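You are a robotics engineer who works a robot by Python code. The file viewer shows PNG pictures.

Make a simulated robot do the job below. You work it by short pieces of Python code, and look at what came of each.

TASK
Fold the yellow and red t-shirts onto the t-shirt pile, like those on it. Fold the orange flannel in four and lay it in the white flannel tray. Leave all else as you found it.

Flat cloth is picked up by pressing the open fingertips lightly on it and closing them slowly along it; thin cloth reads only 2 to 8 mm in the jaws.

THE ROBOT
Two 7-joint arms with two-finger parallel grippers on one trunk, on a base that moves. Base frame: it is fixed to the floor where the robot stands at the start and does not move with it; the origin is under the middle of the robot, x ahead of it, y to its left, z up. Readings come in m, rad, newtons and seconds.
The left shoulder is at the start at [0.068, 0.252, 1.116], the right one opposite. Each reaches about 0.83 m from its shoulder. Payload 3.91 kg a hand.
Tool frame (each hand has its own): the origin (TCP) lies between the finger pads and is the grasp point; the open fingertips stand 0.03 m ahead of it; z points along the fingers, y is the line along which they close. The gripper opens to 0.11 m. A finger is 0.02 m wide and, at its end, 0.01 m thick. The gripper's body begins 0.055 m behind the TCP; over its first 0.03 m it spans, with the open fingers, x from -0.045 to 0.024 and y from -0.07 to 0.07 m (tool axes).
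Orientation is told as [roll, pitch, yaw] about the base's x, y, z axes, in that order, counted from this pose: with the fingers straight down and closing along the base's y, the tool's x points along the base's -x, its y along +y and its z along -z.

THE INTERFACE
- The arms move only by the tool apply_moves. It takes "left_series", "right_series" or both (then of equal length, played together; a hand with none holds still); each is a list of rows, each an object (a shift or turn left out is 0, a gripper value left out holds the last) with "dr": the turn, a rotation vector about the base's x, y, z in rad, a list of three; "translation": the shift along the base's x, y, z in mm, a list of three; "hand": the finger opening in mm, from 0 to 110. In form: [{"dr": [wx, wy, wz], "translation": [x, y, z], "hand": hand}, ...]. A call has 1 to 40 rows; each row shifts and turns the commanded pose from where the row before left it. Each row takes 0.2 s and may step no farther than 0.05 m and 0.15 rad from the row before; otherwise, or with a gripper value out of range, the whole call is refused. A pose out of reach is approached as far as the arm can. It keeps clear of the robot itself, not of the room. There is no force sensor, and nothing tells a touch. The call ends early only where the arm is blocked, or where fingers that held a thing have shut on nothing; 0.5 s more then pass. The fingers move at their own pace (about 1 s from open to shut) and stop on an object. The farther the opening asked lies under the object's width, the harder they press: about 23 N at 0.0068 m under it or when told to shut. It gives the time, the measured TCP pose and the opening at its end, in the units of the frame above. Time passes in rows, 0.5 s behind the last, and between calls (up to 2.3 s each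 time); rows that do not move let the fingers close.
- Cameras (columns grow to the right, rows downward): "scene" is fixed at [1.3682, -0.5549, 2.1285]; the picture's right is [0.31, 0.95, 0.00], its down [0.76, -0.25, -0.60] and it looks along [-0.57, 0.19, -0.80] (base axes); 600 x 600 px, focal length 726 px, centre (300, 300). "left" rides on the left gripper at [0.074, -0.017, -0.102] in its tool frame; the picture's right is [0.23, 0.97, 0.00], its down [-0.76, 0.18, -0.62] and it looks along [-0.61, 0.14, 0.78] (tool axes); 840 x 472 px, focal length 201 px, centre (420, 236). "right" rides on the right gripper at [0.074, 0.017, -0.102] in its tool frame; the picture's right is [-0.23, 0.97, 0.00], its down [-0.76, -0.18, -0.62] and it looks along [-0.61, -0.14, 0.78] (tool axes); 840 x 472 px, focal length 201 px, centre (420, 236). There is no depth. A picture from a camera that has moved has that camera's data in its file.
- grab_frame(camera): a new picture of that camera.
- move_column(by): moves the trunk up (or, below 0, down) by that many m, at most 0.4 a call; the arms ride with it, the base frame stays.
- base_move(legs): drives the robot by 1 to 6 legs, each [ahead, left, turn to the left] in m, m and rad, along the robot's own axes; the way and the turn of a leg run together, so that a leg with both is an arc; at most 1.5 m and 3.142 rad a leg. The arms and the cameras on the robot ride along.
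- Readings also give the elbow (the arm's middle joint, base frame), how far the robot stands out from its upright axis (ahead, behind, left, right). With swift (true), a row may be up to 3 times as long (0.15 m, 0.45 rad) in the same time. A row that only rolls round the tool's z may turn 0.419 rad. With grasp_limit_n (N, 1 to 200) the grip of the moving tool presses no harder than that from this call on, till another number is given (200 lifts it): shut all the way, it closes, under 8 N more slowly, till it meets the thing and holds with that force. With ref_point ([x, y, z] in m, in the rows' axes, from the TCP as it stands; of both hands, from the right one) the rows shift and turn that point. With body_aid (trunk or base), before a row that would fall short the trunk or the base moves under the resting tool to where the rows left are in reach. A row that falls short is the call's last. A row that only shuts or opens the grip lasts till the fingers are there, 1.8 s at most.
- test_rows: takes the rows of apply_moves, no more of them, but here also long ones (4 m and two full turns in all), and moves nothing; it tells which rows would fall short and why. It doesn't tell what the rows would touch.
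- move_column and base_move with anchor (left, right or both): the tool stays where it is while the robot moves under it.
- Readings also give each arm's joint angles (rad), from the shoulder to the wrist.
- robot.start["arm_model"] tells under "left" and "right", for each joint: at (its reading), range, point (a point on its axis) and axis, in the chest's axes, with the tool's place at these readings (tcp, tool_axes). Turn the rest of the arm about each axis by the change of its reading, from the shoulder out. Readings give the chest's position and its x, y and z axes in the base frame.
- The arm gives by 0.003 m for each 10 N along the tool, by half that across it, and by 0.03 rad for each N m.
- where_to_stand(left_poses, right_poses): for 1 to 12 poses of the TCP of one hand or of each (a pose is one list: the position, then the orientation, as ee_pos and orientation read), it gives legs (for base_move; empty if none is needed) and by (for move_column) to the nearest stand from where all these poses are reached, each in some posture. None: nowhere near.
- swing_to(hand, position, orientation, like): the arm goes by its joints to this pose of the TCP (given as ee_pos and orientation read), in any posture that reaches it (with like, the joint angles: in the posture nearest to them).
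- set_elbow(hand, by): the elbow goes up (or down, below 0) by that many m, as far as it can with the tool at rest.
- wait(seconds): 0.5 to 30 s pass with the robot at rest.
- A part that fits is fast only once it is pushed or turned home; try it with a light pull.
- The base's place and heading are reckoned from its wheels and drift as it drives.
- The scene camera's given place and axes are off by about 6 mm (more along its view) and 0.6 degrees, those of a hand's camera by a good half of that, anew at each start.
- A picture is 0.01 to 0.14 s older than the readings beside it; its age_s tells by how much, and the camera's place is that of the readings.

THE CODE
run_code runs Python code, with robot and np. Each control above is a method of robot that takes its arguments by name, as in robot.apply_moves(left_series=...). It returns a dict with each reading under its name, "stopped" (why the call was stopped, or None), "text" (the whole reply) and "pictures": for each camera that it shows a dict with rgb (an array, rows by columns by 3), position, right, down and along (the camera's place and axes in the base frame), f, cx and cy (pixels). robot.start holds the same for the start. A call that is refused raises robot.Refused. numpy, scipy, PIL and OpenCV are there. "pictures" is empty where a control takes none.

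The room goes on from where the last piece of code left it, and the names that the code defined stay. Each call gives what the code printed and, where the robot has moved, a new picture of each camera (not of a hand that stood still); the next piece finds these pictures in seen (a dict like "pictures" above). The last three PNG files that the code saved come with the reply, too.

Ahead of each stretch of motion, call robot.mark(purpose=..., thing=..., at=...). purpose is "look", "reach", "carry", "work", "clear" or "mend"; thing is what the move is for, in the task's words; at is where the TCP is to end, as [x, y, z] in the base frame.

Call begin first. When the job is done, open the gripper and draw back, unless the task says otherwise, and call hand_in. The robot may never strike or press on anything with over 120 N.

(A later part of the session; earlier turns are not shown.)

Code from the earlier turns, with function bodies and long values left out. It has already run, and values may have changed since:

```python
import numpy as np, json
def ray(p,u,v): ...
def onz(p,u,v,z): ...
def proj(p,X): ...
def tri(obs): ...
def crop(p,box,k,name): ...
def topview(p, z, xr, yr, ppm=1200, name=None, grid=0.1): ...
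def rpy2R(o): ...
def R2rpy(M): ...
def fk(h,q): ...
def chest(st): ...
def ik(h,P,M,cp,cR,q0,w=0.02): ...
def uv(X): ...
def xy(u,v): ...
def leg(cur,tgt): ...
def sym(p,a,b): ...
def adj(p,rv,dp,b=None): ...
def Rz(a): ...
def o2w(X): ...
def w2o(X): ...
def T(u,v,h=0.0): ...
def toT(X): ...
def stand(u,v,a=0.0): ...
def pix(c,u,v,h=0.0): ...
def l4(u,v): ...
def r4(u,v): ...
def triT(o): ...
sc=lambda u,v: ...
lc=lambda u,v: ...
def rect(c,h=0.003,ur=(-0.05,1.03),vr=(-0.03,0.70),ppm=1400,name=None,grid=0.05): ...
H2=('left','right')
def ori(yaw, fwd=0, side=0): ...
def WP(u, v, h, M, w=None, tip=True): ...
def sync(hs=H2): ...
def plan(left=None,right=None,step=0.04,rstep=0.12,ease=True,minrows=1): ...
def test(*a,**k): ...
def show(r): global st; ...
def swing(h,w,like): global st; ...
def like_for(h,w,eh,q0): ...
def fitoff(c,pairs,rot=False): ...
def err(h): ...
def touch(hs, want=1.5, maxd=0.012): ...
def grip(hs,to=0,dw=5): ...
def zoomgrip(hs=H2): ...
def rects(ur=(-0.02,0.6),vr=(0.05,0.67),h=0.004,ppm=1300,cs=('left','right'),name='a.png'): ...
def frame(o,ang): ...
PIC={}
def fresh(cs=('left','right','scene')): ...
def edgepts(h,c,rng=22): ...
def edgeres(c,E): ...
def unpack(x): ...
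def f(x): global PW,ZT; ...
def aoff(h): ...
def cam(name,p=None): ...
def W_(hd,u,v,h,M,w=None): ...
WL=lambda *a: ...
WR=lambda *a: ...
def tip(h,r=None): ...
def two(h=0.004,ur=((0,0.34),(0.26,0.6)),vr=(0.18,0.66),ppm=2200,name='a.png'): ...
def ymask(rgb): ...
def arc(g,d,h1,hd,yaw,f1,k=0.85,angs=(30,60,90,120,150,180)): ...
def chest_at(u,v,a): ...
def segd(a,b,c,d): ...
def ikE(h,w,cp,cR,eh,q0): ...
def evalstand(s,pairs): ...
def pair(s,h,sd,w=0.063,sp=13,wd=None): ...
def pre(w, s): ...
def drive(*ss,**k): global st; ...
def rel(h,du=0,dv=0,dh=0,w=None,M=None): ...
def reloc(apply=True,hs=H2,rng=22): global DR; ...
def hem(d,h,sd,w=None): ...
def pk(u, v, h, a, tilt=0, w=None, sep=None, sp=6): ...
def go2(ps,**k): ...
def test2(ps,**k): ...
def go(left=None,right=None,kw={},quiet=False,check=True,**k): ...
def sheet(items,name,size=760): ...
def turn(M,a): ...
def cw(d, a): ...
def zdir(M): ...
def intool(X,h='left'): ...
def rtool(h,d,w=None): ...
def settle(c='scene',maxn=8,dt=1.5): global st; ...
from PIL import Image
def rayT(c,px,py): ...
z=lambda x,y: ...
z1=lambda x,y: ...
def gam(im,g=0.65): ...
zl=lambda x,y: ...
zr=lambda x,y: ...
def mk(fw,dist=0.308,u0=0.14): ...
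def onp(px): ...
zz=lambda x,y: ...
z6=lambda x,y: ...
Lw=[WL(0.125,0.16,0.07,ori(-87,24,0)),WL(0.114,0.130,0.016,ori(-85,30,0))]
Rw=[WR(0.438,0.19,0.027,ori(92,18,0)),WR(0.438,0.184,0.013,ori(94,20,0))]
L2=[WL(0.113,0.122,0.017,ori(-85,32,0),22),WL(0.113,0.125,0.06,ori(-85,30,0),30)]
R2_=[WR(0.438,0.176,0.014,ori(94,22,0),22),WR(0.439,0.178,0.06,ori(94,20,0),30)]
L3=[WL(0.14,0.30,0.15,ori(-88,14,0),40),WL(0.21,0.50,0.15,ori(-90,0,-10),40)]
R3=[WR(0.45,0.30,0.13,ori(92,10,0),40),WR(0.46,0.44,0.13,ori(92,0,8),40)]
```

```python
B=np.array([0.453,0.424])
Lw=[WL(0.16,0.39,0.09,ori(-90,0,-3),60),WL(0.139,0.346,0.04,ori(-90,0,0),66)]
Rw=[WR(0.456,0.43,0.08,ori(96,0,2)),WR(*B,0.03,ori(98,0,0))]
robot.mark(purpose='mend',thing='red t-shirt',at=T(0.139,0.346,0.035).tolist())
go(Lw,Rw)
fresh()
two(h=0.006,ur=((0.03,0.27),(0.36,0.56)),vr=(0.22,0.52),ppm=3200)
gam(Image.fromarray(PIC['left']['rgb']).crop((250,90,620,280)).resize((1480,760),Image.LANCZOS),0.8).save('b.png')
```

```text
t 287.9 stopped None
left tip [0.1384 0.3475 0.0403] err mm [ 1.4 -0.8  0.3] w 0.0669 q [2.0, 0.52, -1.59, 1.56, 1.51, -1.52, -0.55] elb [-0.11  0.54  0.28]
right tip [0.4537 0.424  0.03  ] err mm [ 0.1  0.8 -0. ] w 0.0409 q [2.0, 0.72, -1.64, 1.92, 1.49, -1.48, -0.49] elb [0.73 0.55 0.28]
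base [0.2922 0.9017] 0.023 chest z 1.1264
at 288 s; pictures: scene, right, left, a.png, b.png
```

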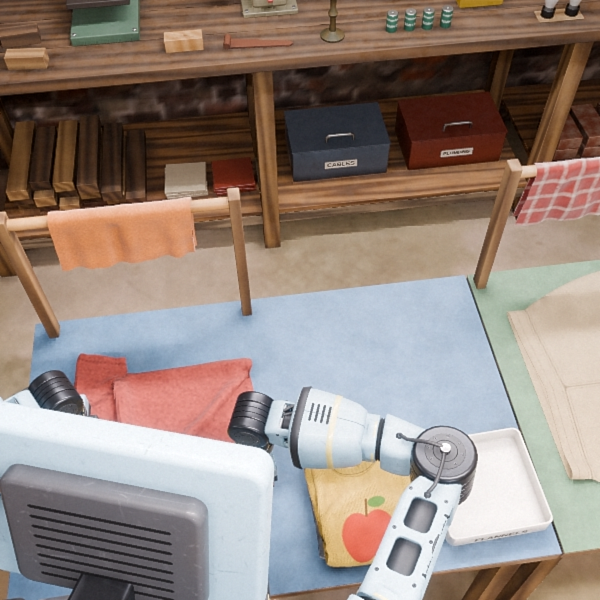

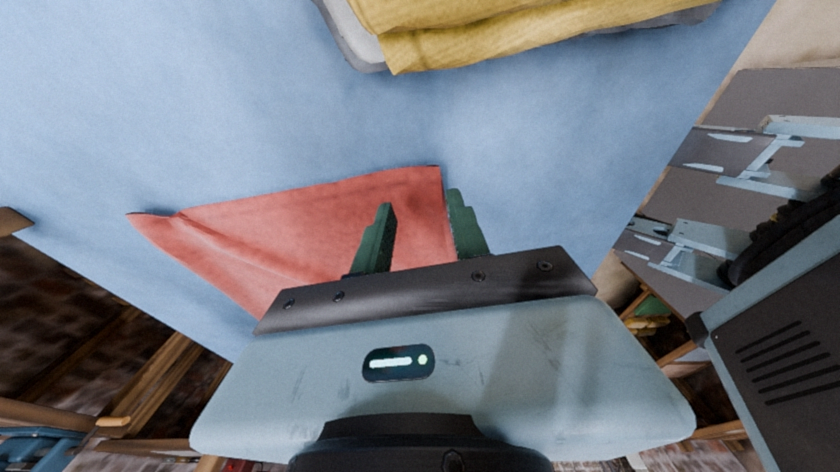

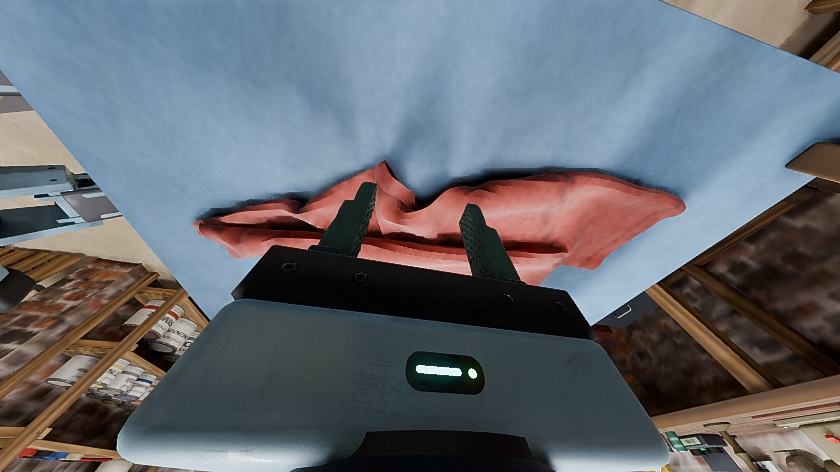

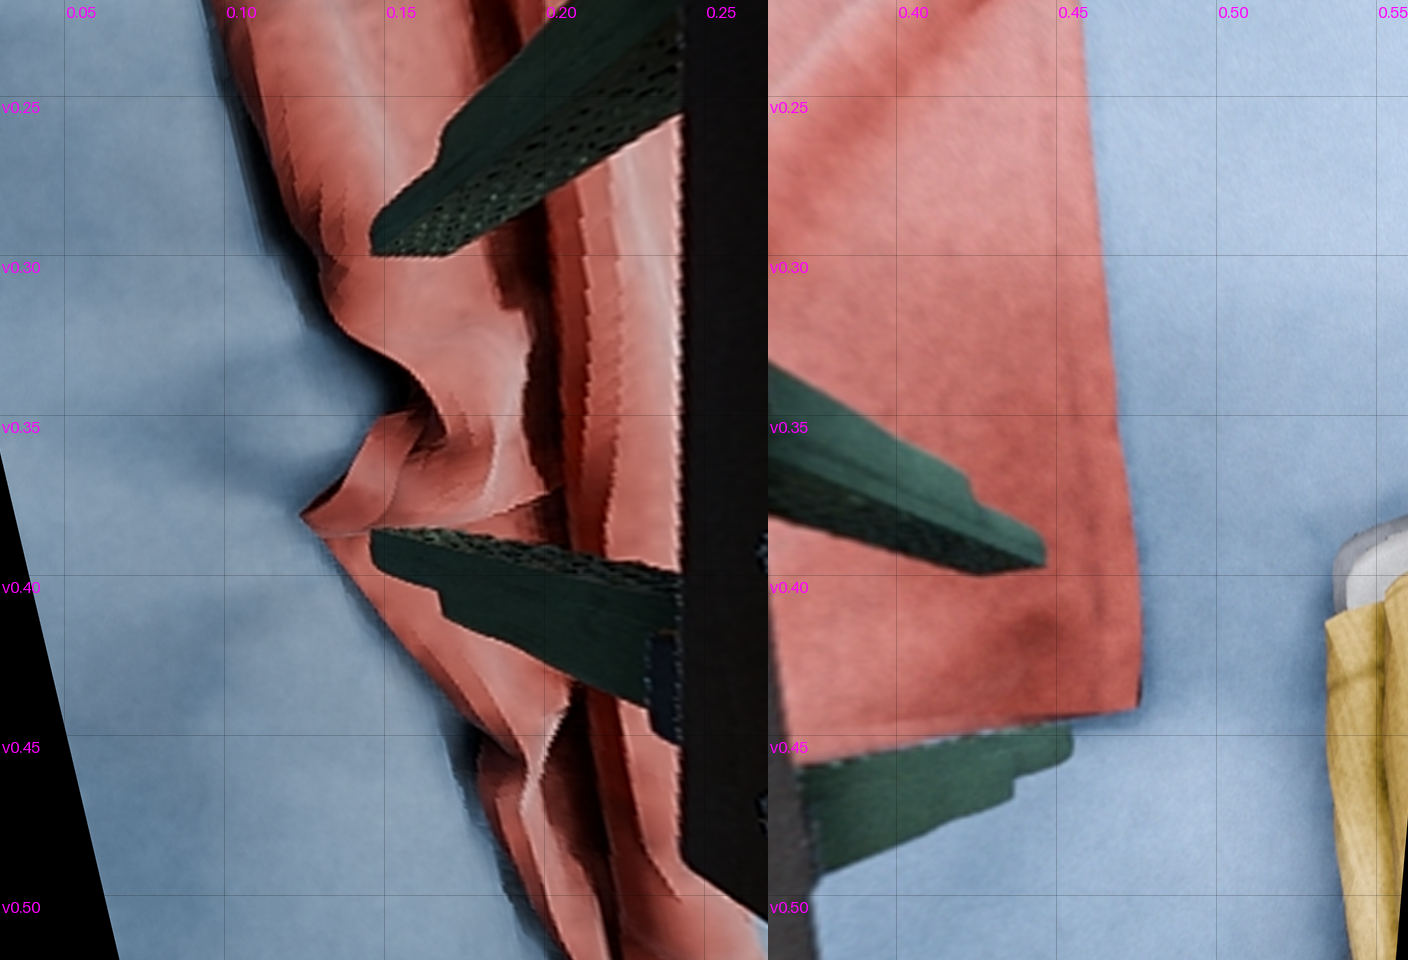

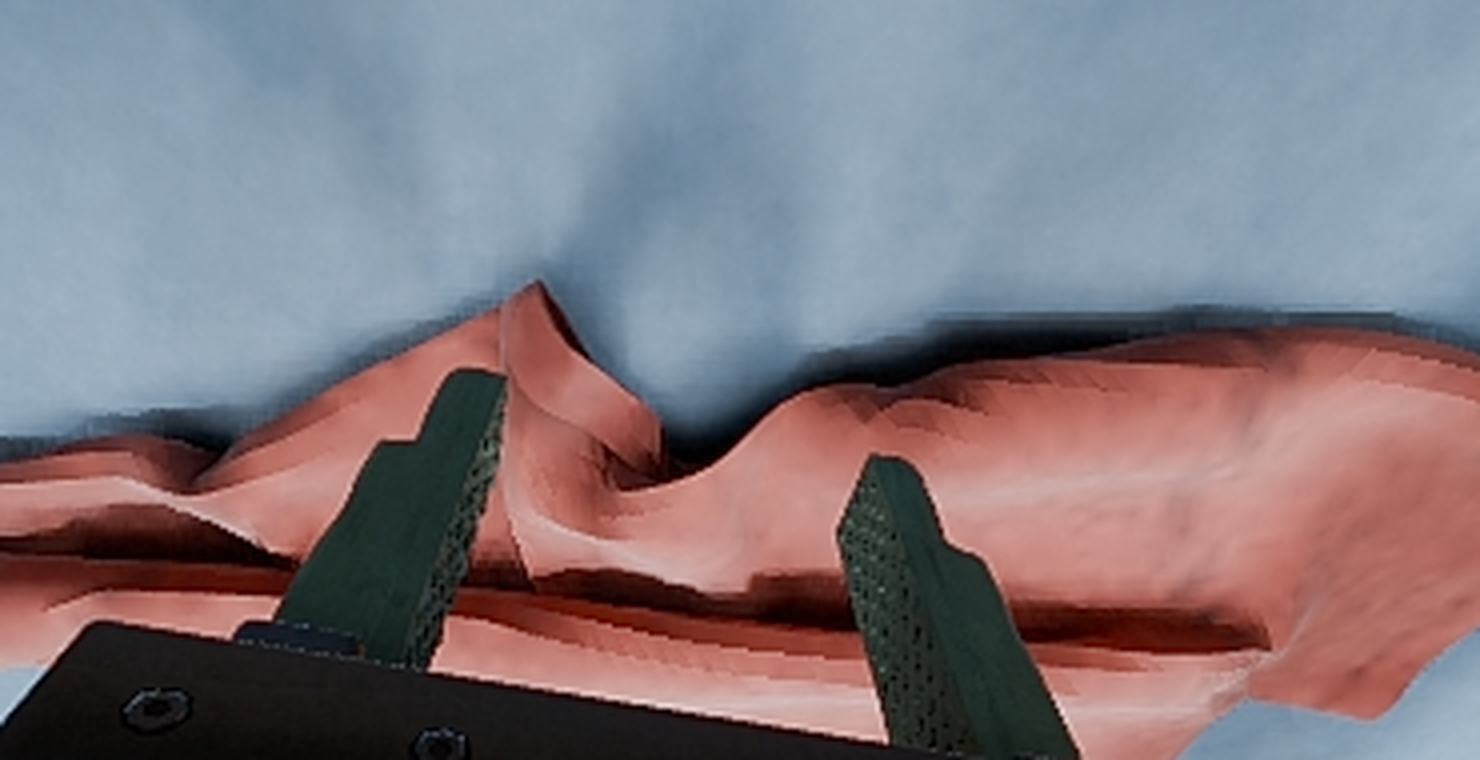

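```python
B=np.array([0.455,0.422])
go([WL(0.141,0.378,0.025,ori(-90,0,0),46),WL(0.141,0.383,0.004,ori(-90,0,0),44)],[WR(*B,0.018,ori(98,0,0)),WR(*B,0.003,ori(98,0,0))],minrows=4)
touch(H2,1.8)
r=grip(H2)
zoomgrip()
```

```text
t 289.7 stopped None
left tip [0.1405 0.3845 0.0049] err mm [ 1.4 -0.7  0.9] w 0.0432 q [1.94, 0.57, -1.61, 1.71, 1.44, -1.48, -0.44] elb [-0.12  0.55  0.26]
right tip [0.4558 0.4217 0.0037] err mm [-0.1  0.9  0.7] w 0.0398 q [1.96, 0.72, -1.66, 1.89, 1.44, -1.45, -0.5] elb [0.73 0.55 0.26]
base [0.2922 0.9017] 0.023 chest z 1.1264
[('left', np.float64(0.0045), array([ 1.5, -0.6,  1.7])), ('right', np.float64(0.0032), array([-0. ,  1. ,  1.6]))]
t 298.6 stopped None
left tip [0.1407 0.3841 0.0043] err mm [ 1.  -0.6  1.5] w 0.0037 q [1.94, 0.57, -1.62, 1.71, 1.45, -1.46, -0.45] elb [-0.13  0.55  0.26]
right tip [0.4553 0.4216 0.0032] err mm [-0.2  0.5  1.6] w 0.0048 q [1.95, 0.72, -1.65, 1.9, 1.43, -1.44, -0.5] elb [0.73 0.55 0.26]
base [0.2922 0.9017] 0.023 chest z 1.1266
at 299 s; pictures: scene, right, left, g.png
```

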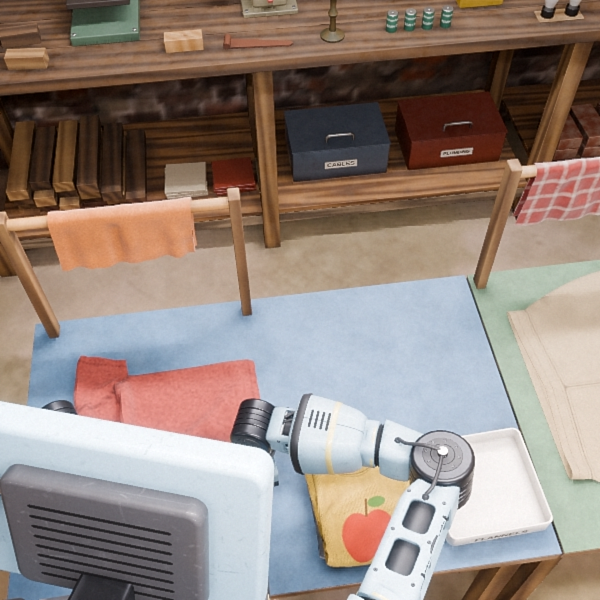

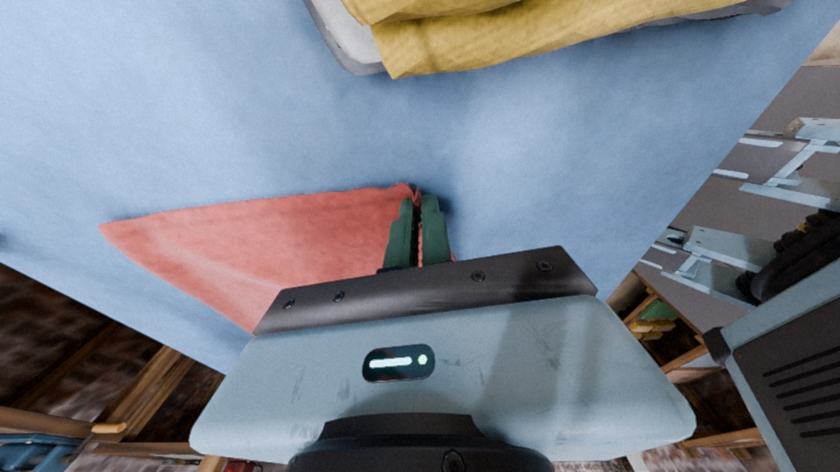

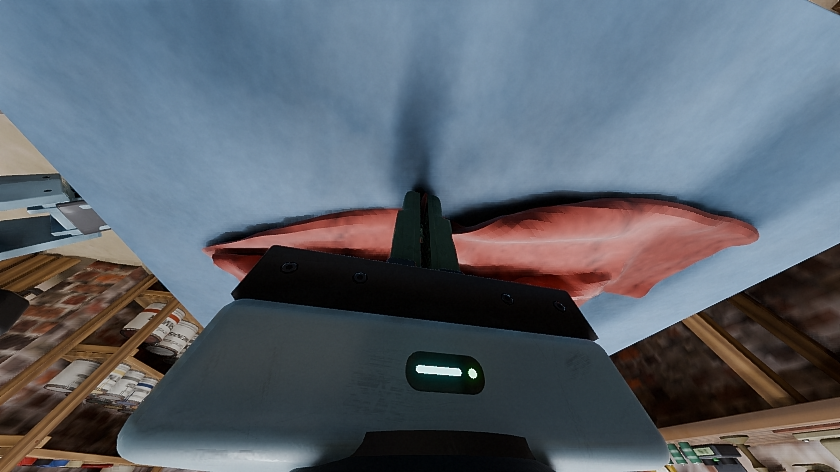

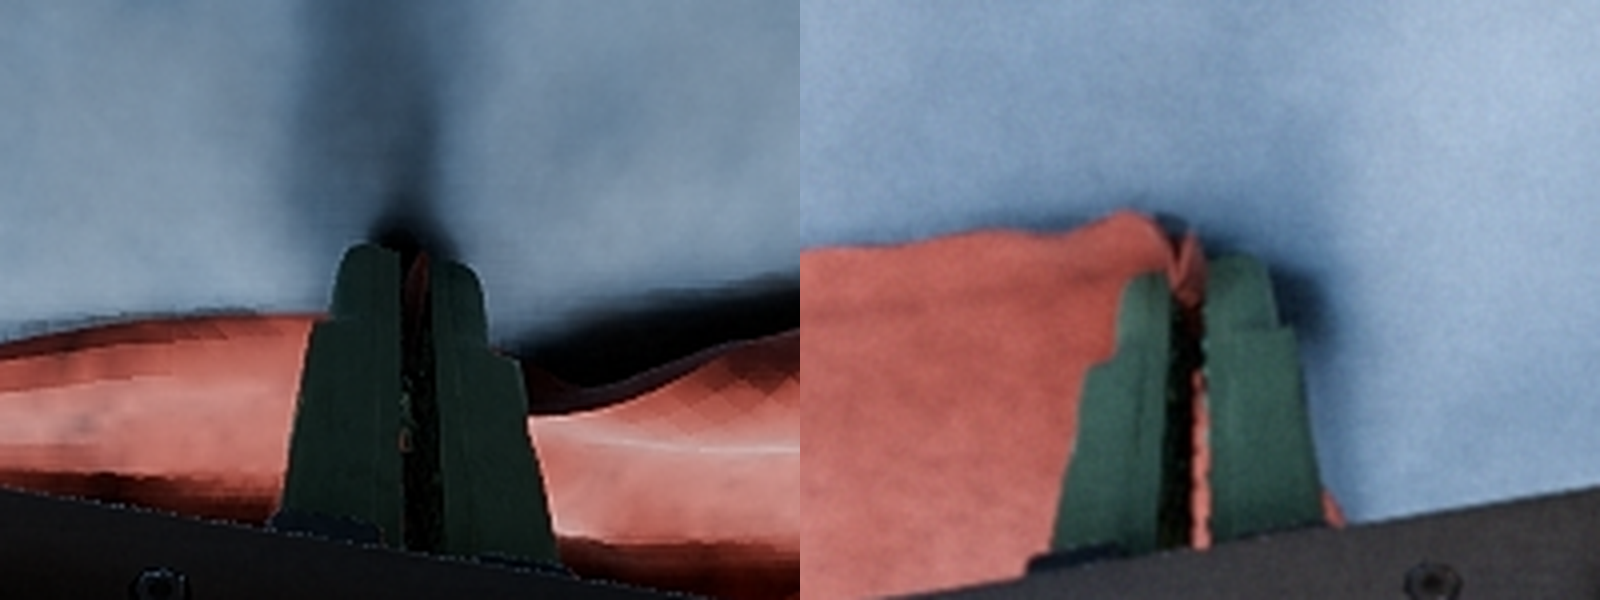

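```python
Lw=[WL(0.128,0.392,0.06,ori(-90,0,-6)),WL(0.090,0.418,0.115,ori(-90,0,-15))]
Rw=[WR(0.46,0.445,0.012,ori(96,0,0)),WR(0.472,0.497,0.016,ori(90,0,0))]
robot.mark(purpose='mend',thing='red t-shirt',at=T(0.085,0.418,0.14).tolist())
go(Lw,Rw,step=0.025)
fresh()
rects(ur=(-0.02,0.6),vr=(0.05,0.67),ppm=1200)
```

```text
t 300.5 stopped None
left tip [0.0902 0.4193 0.1163] err mm [1.3 0.  1.3] w 0.0035 q [2.02, 0.9, -1.42, 1.93, 1.72, -1.47, -0.56] elb [-0.21  0.61  0.29]
right tip [0.4724 0.497  0.0161] err mm [0.2 0.5 0.1] w 0.0048 q [1.96, 0.86, -1.66, 2.2, 1.41, -1.47, -0.2] elb [0.77 0.58 0.27]
base [0.2922 0.9017] 0.023 chest z 1.1267
at 301 s; pictures: scene, right, left, a.png
```

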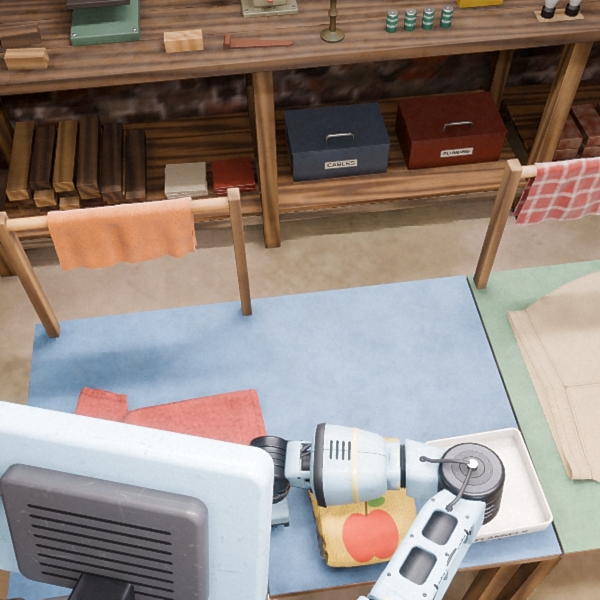

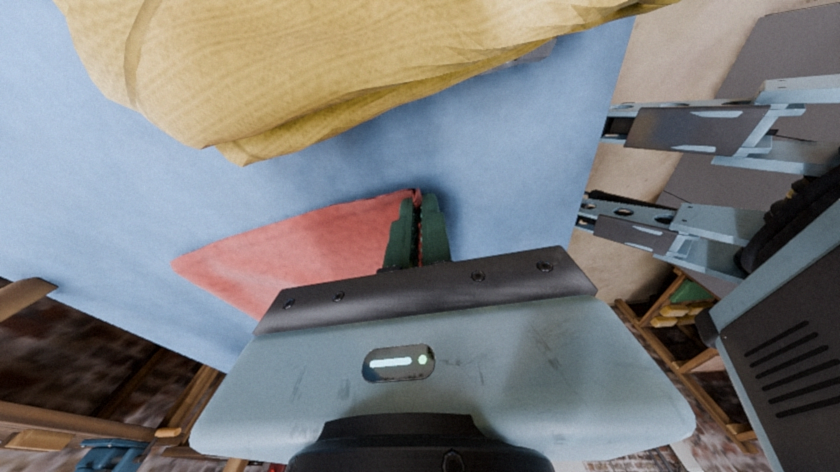

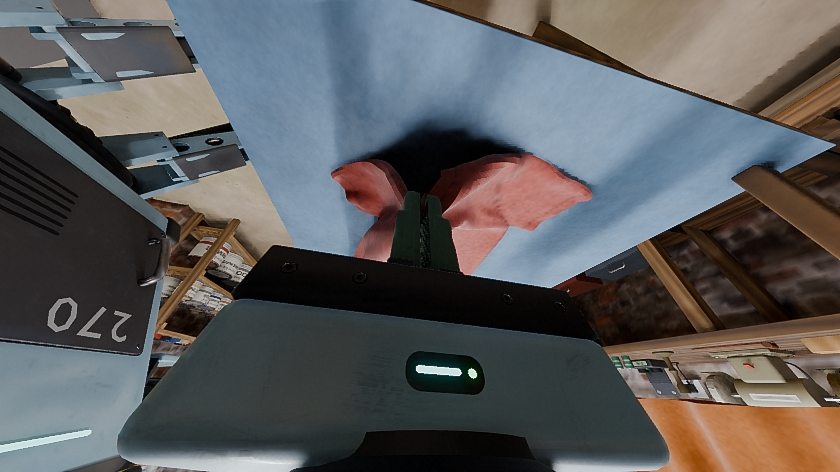

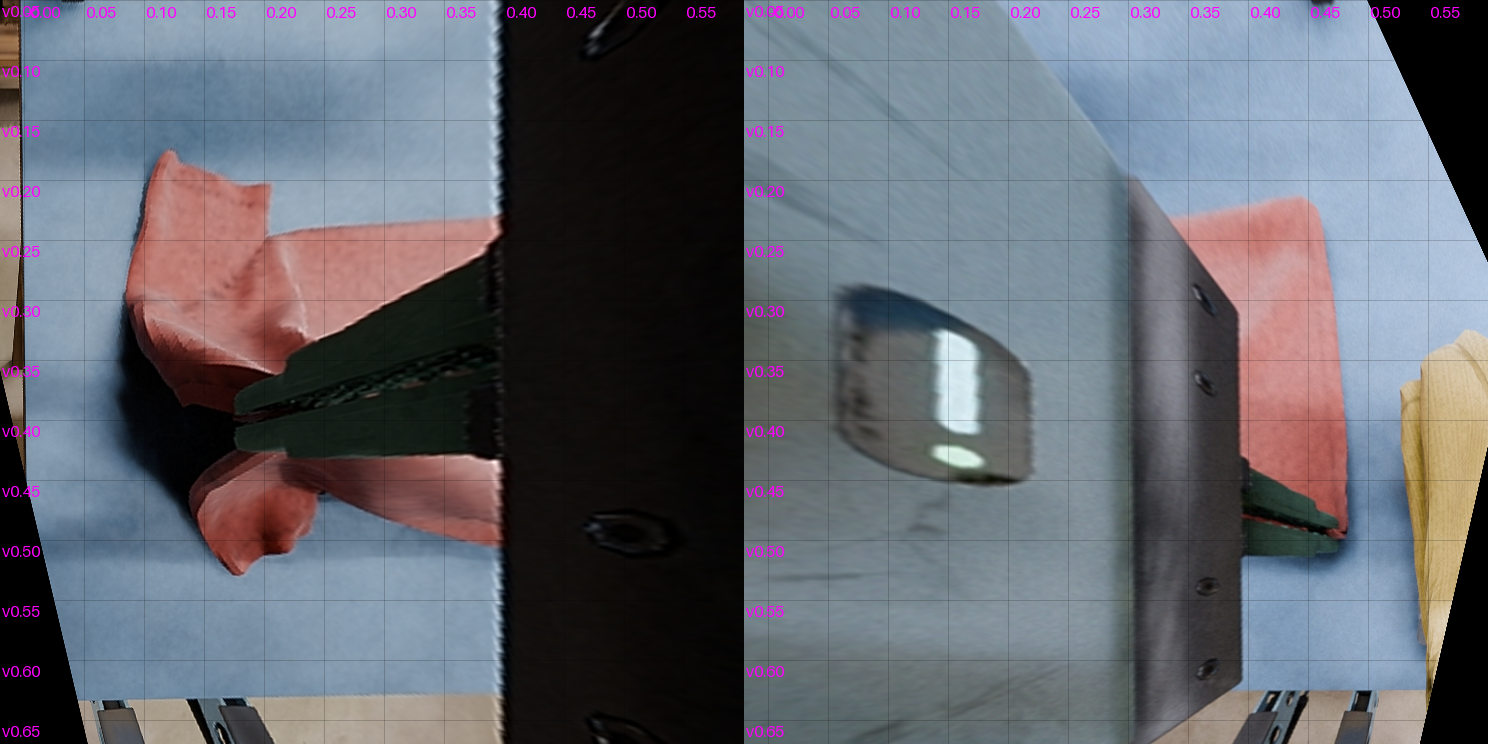

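```python
gam(Image.fromarray(PIC['left']['rgb']).crop((320,130,610,280)).resize((1740,900),Image.LANCZOS),0.6).save('b.png')
print(toT(cam('left')['position']));Lc2=dict(cam('left'))
```

```text
[-0.0081  0.4374  0.2258]
at 301 s; pictures: b.png
```

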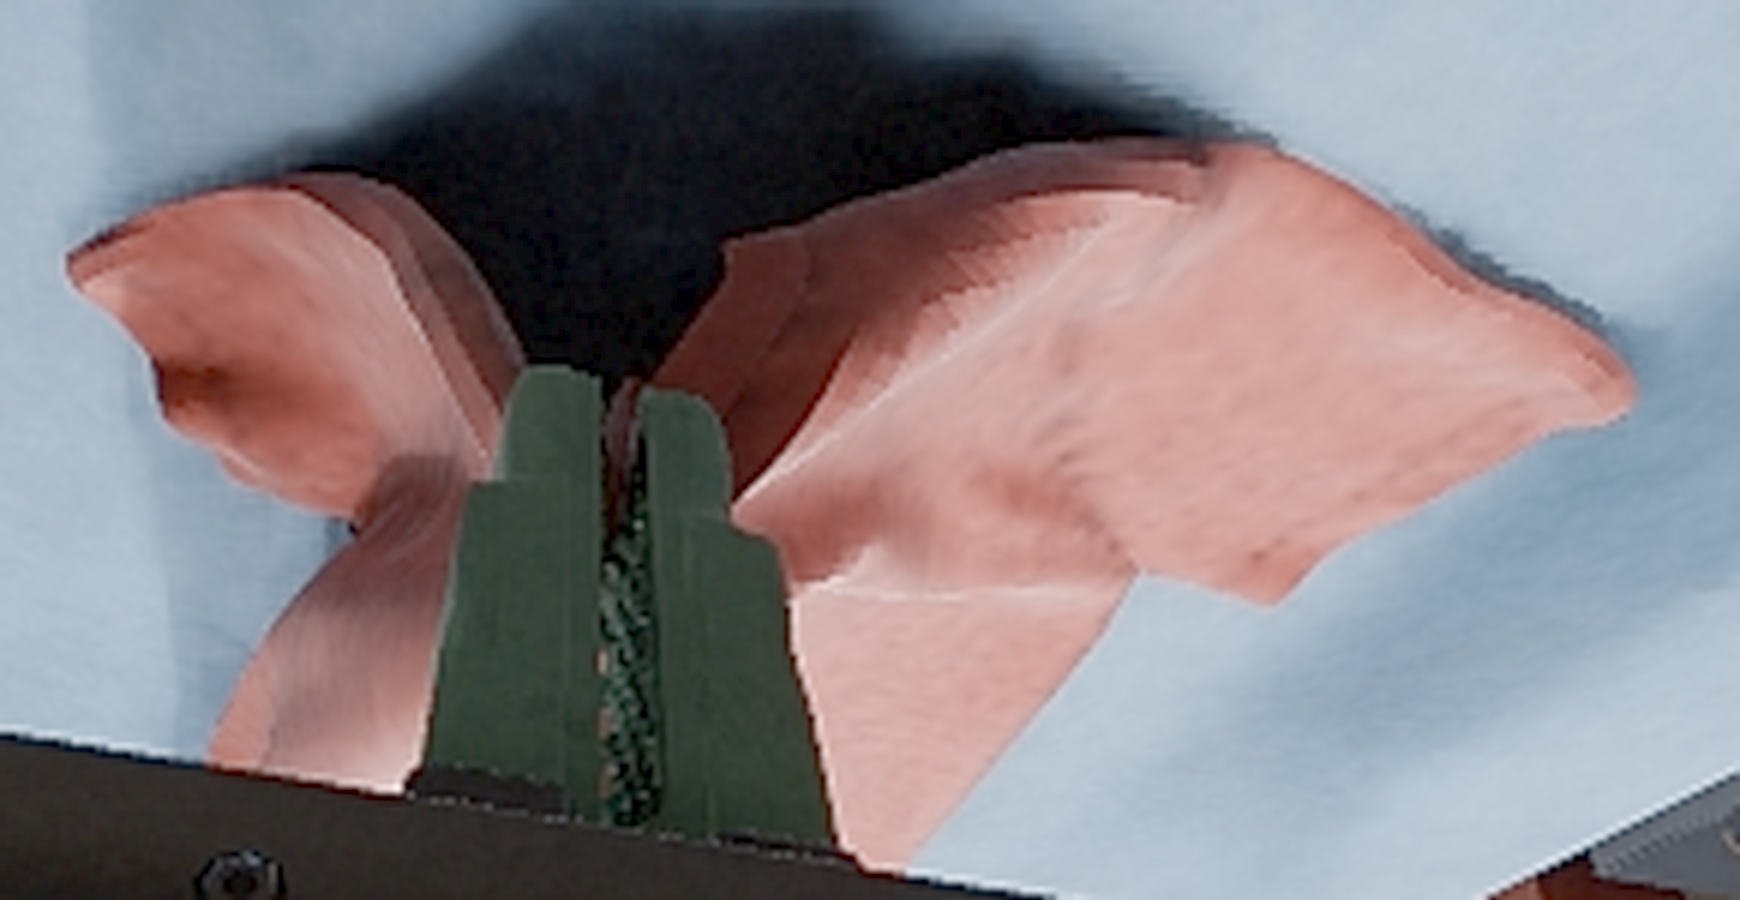

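```python
Lw=[WL(0.072,0.452,0.10,ori(-88,0,-15)),WL(0.058,0.475,0.065,ori(-85,0,-15))]
Rw=[WR(0.462,0.505,0.016,ori(93,0,0)),WR(0.457,0.511,0.016,ori(96,0,0))]
go(Lw,Rw,step=0.02)
fresh()
gam(Image.fromarray(PIC['left']['rgb']).crop((320,110,680,280)).resize((1800,850),Image.LANCZOS),0.6).save('b.png')
```

```text
t 302.6 stopped None
left tip [0.0581 0.476  0.0652] err mm [ 1.  -0.2  0.1] w 0.0035 q [1.93, 1.09, -1.48, 2.14, 1.64, -1.36, -0.48] elb [-0.25  0.66  0.28]
right tip [0.4569 0.5105 0.0162] err mm [-0.5  0.1  0.2] w 0.0048 q [1.96, 0.82, -1.66, 2.23, 1.4, -1.48, -0.23] elb [0.76 0.57 0.27]
base [0.2922 0.9017] 0.023 chest z 1.1269
at 303 s; pictures: scene, right, left, b.png
```

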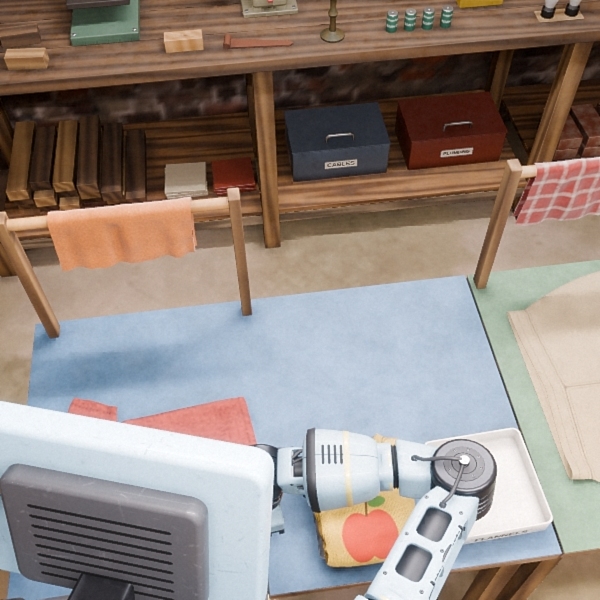

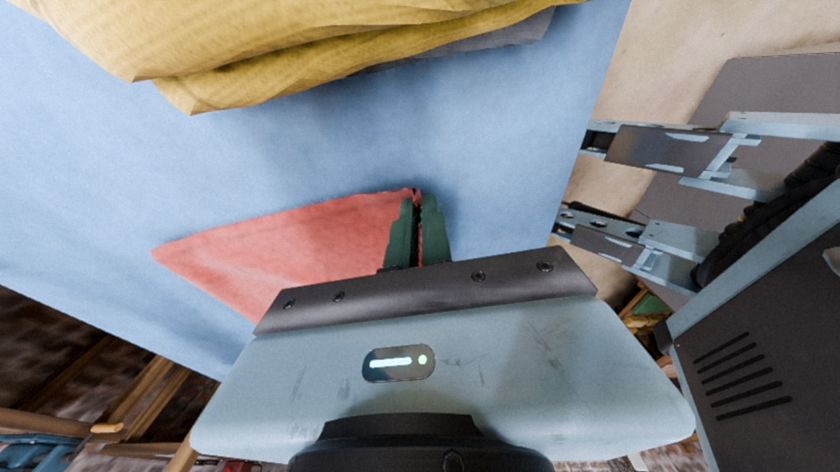

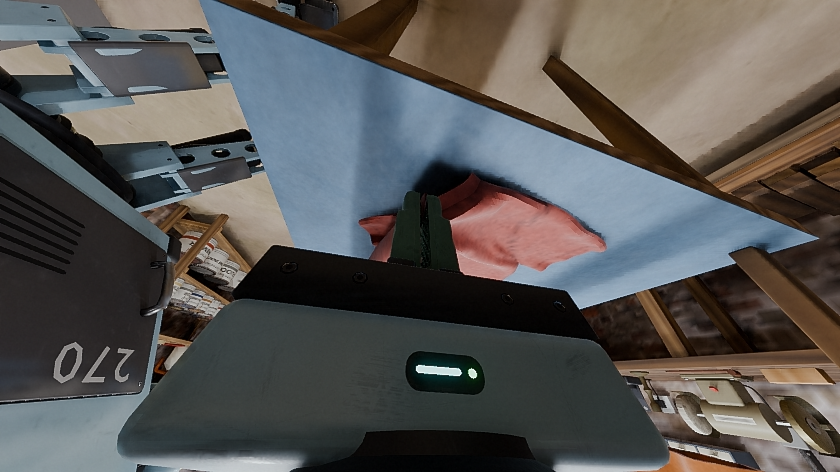

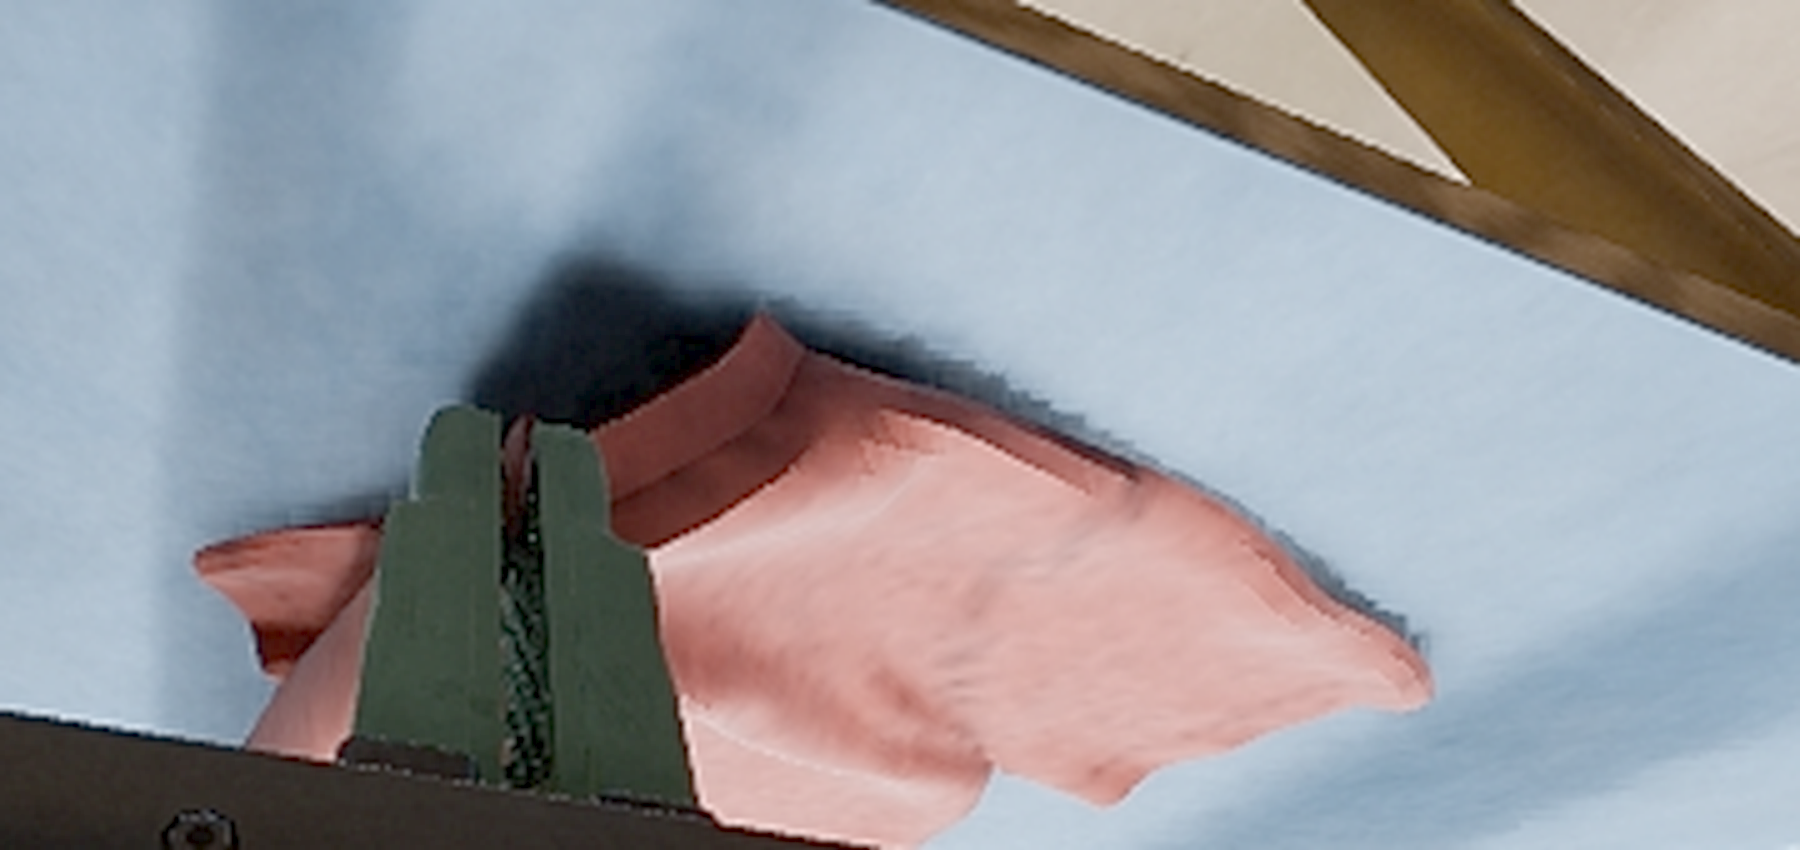

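```python
print(rayT(cam('left'),320+200/5,110+560/5))
o,d=rayT(cam('left'),320+197/5,110+560/5);print(o+d*(0.006-o[2])/d[2])
go([WL(0.062,0.472,0.035,ori(-85,0,-10)),WL(0.064,0.468,0.012,ori(-85,0,-6))],[WR(0.464,0.511,0.016,ori(96,0,0)),WR(0.469,0.511,0.016,ori(97,0,0))],step=0.02,quiet=True)
robot.mark(purpose='reach',thing='red t-shirt',at=T(0.16,0.53,0.06).tolist())
go([rel('left',0,0,0.004,w=26)],None,minrows=3,quiet=True)
go([WL(0.075,0.48,0.07,ori(-85,0,-6),34),WL(0.15,0.535,0.10,ori(-85,0,-4),40)],None)
fresh()
rect(cam('left'),0.006,(0.0,0.5),(0.12,0.66),2200).save('a.png')
```

```text
(array([-0.04  ,  0.5   ,  0.1754]), array([ 0.7894,  0.1072, -0.6044]))
[0.1816 0.5309 0.006 ]
t 306.5 stopped None
left tip [0.1498 0.536  0.1009] err mm [ 0.9 -0.2  0.9] w 0.0407 q [2.07, 0.74, -1.49, 2.31, 1.63, -1.56, 0.07] elb [-0.17  0.58  0.3 ]
right tip [0.4685 0.5109 0.0167] err mm [-0.2 -0.4  0.7] w 0.0048 q [1.98, 0.86, -1.68, 2.25, 1.41, -1.46, -0.27] elb [0.77 0.58 0.27]
base [0.2921 0.9017] 0.023 chest z 1.1262
at 307 s; pictures: scene, right, left, a.png
```

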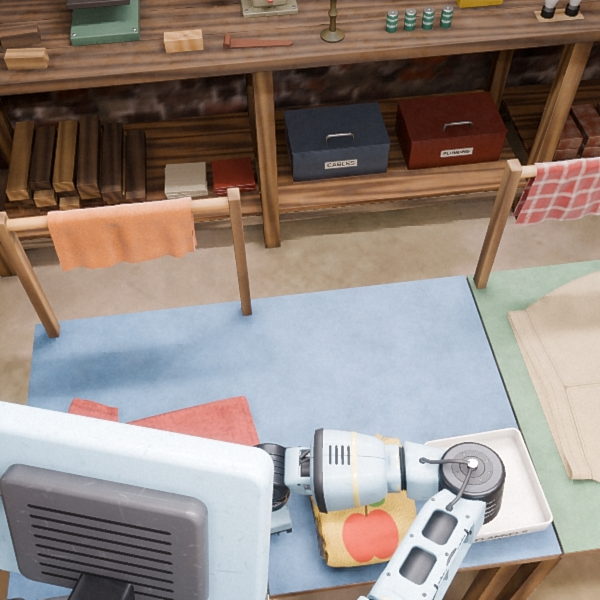

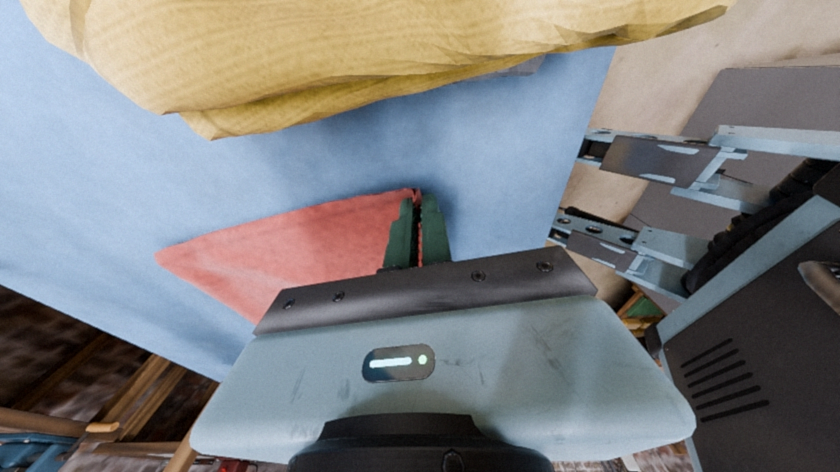

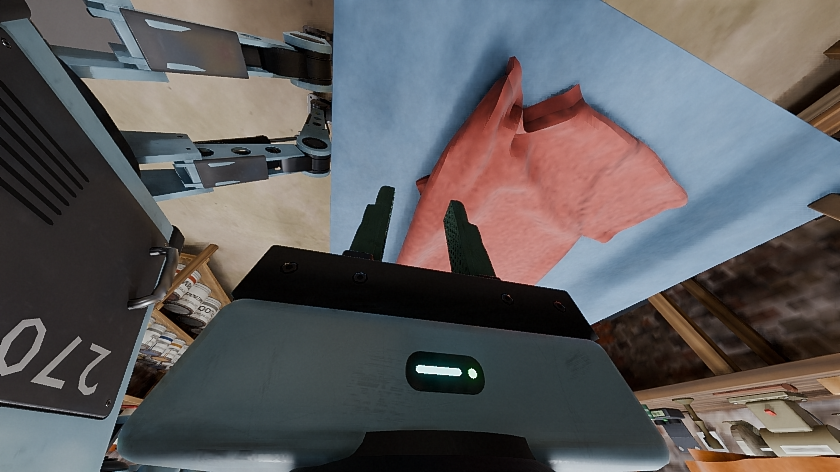

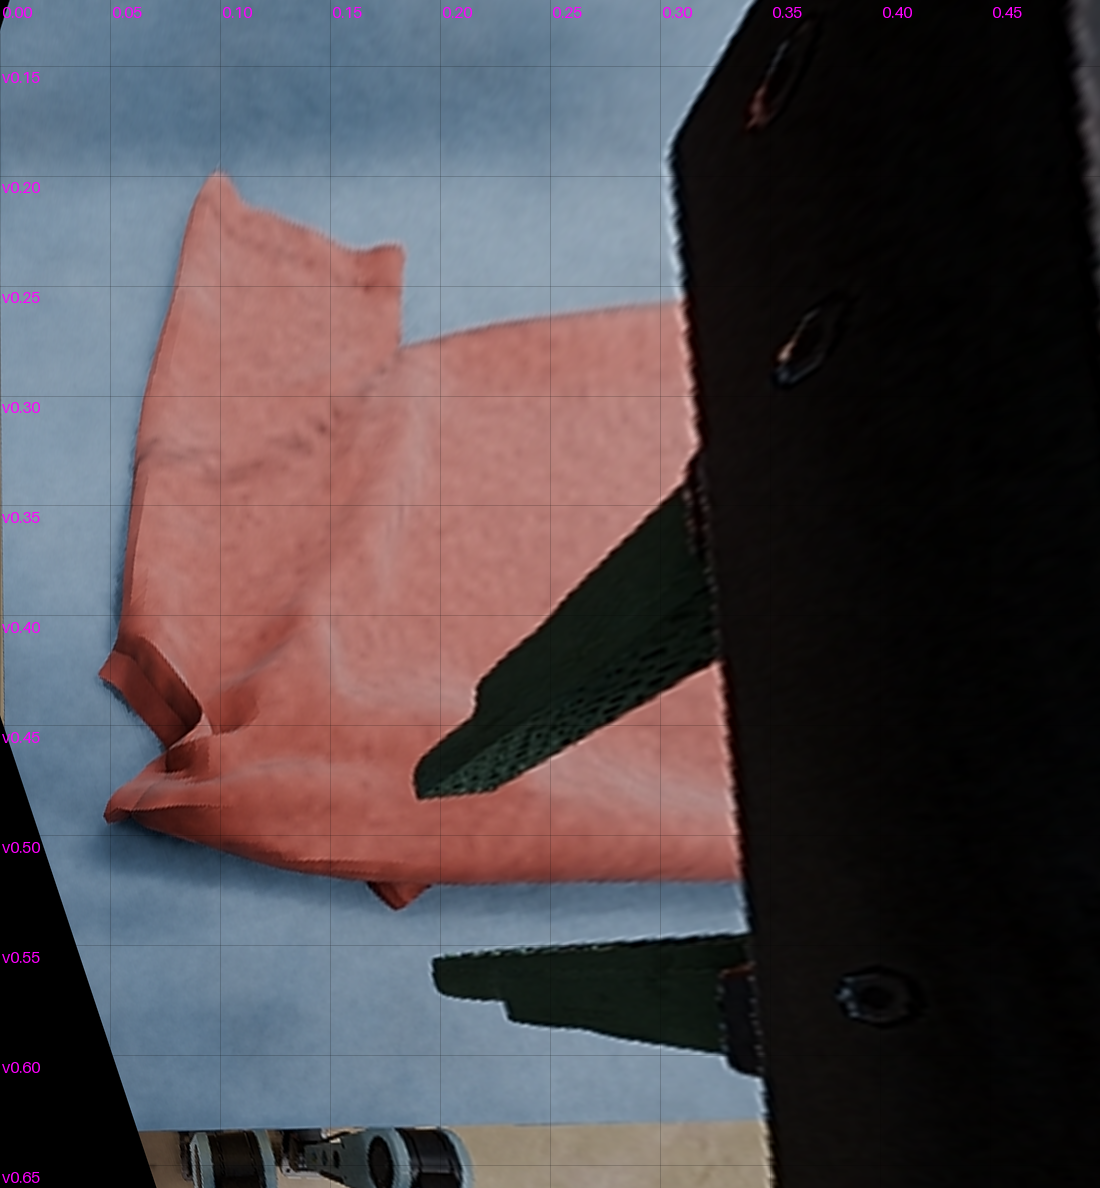

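```python
M1=ori(0,16,0)
a=[WL(0.17,0.55,0.07,ori(-40,8,0),38),WL(0.181,0.55,0.022,M1,38)]
test(a+[WL(0.181,0.524,0.005,M1),WL(0.175,0.58,0.02,ori(0,-10,0)),WL(0.168,0.66,0.07,ori(0,-35,0)),WL(0.165,0.6,0.15,ori(0,-25,0)),WL(0.15,0.38,0.02,ori(0,20,0))],None)
go(a,None,rstep=0.14)
fresh()
gam(Image.fromarray(PIC['left']['rgb']).crop((280,120,600,280)).resize((1600,800),Image.LANCZOS),0.7).save('b.png')
rect(cam('left'),0.004,(0.08,0.3),(0.44,0.6),4500).save('a.png')
```

```text
rows 32
every row is in reach
t 309.4 stopped None
left tip [0.1805 0.5512 0.0228] err mm [ 1.2 -0.7  0.8] w 0.0375 q [1.87, 0.56, -1.65, 2.46, 1.06, -1.67, 1.87] elb [-0.12  0.55  0.24]
right tip [0.4686 0.5107 0.0167] err mm [-0.3 -0.2  0.7] w 0.0048 q [1.98, 0.86, -1.68, 2.25, 1.41, -1.46, -0.27] elb [0.77 0.58 0.27]
base [0.2922 0.9017] 0.023 chest z 1.126
at 309 s; pictures: scene, left, b.png, a.png
```

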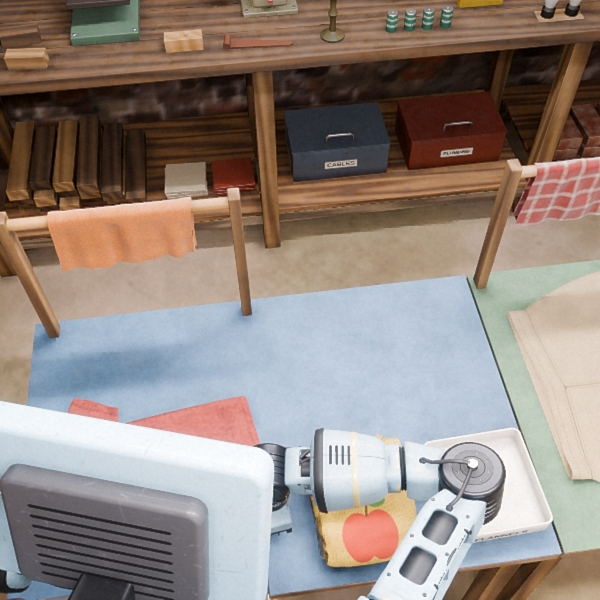

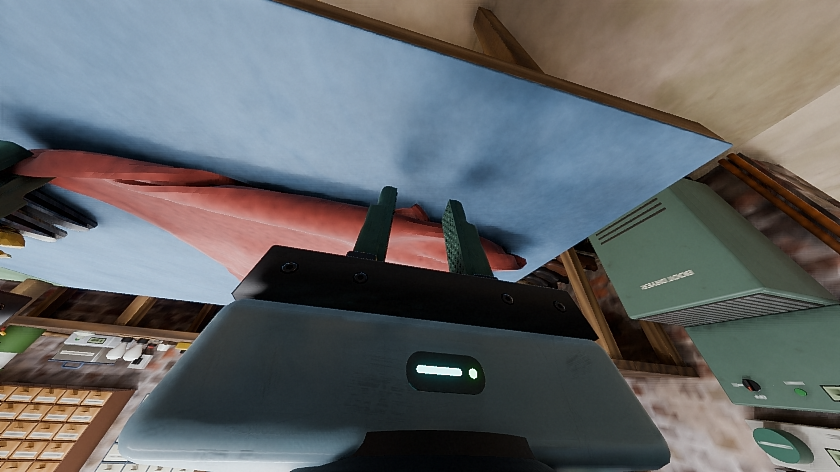

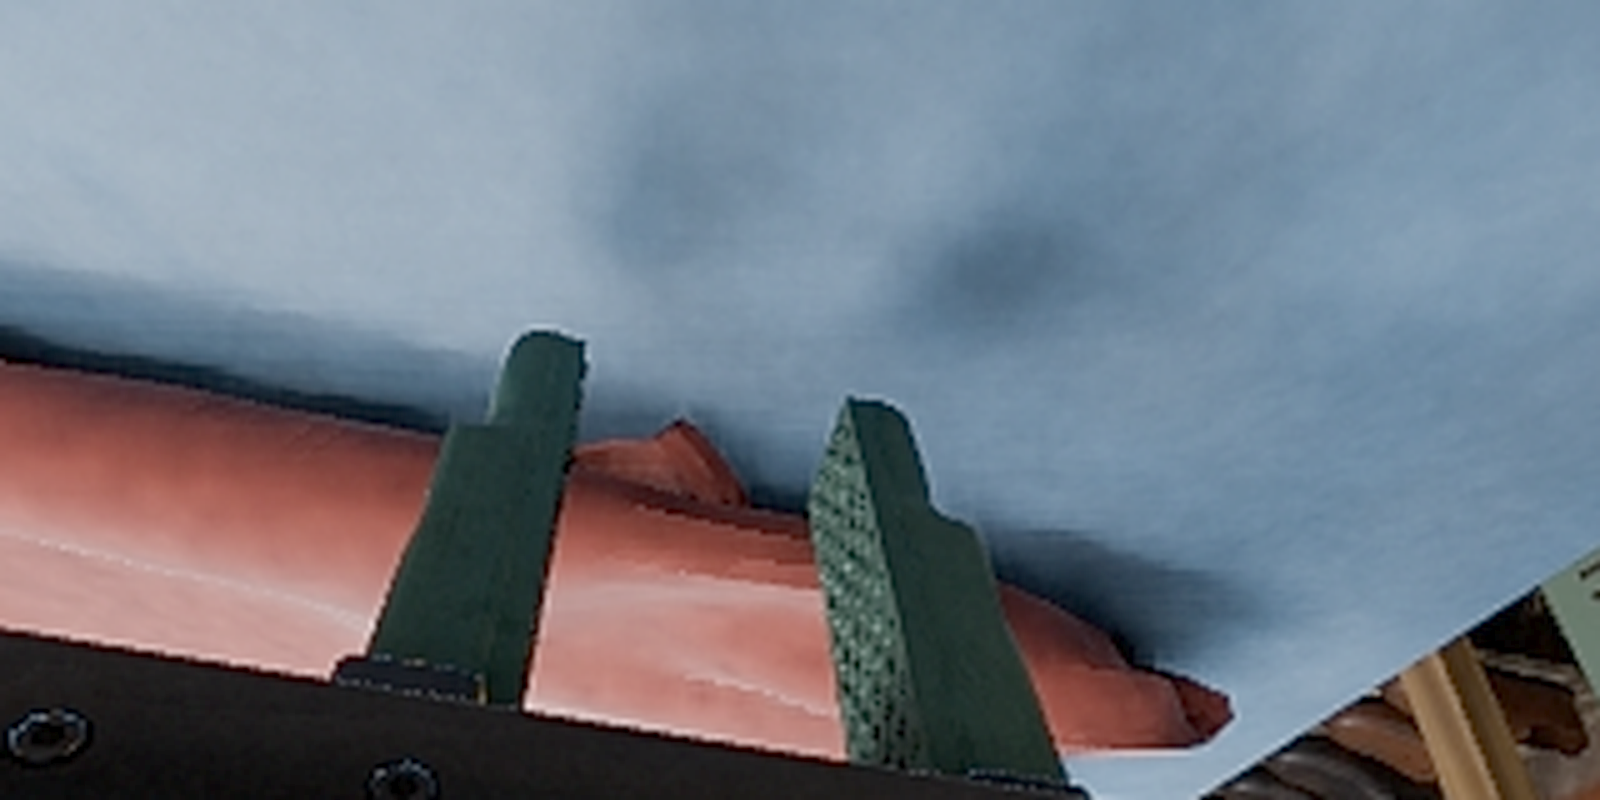

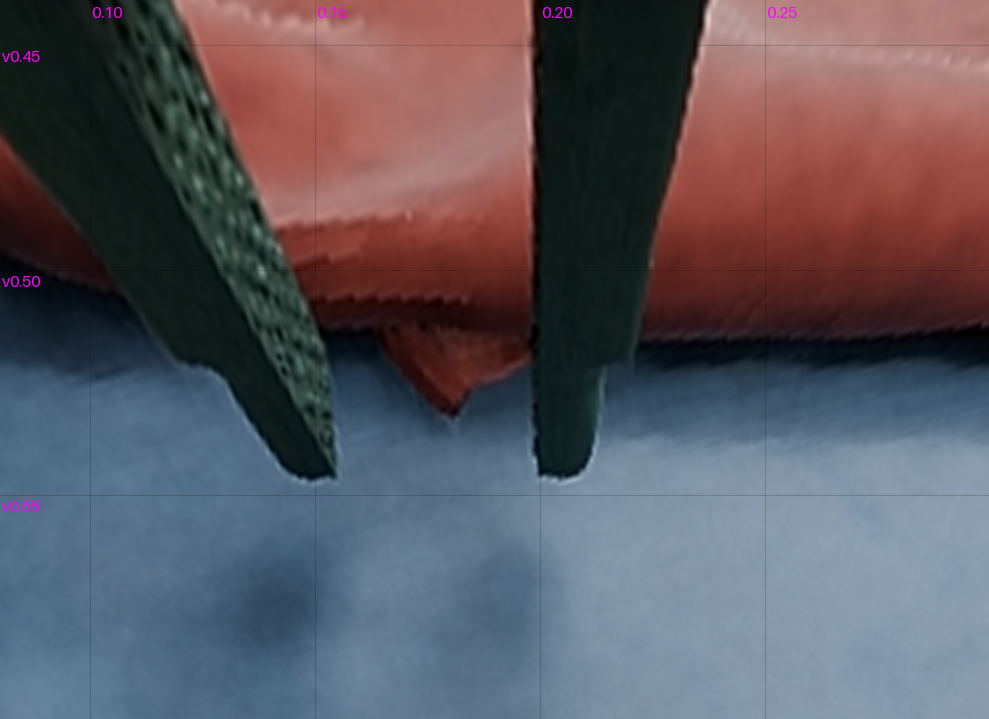

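```python
M1=ori(0,7,0)
go([WL(0.182,0.535,0.011,ori(0,12,0)),WL(0.183,0.517,0.009,M1),WL(0.183,0.516,0.003,M1)],None,minrows=5,quiet=True)
touch(['left'],1.6)
zoomgrip(['left'])
```

```text
at 311 s; pictures: scene, left, g.png
```

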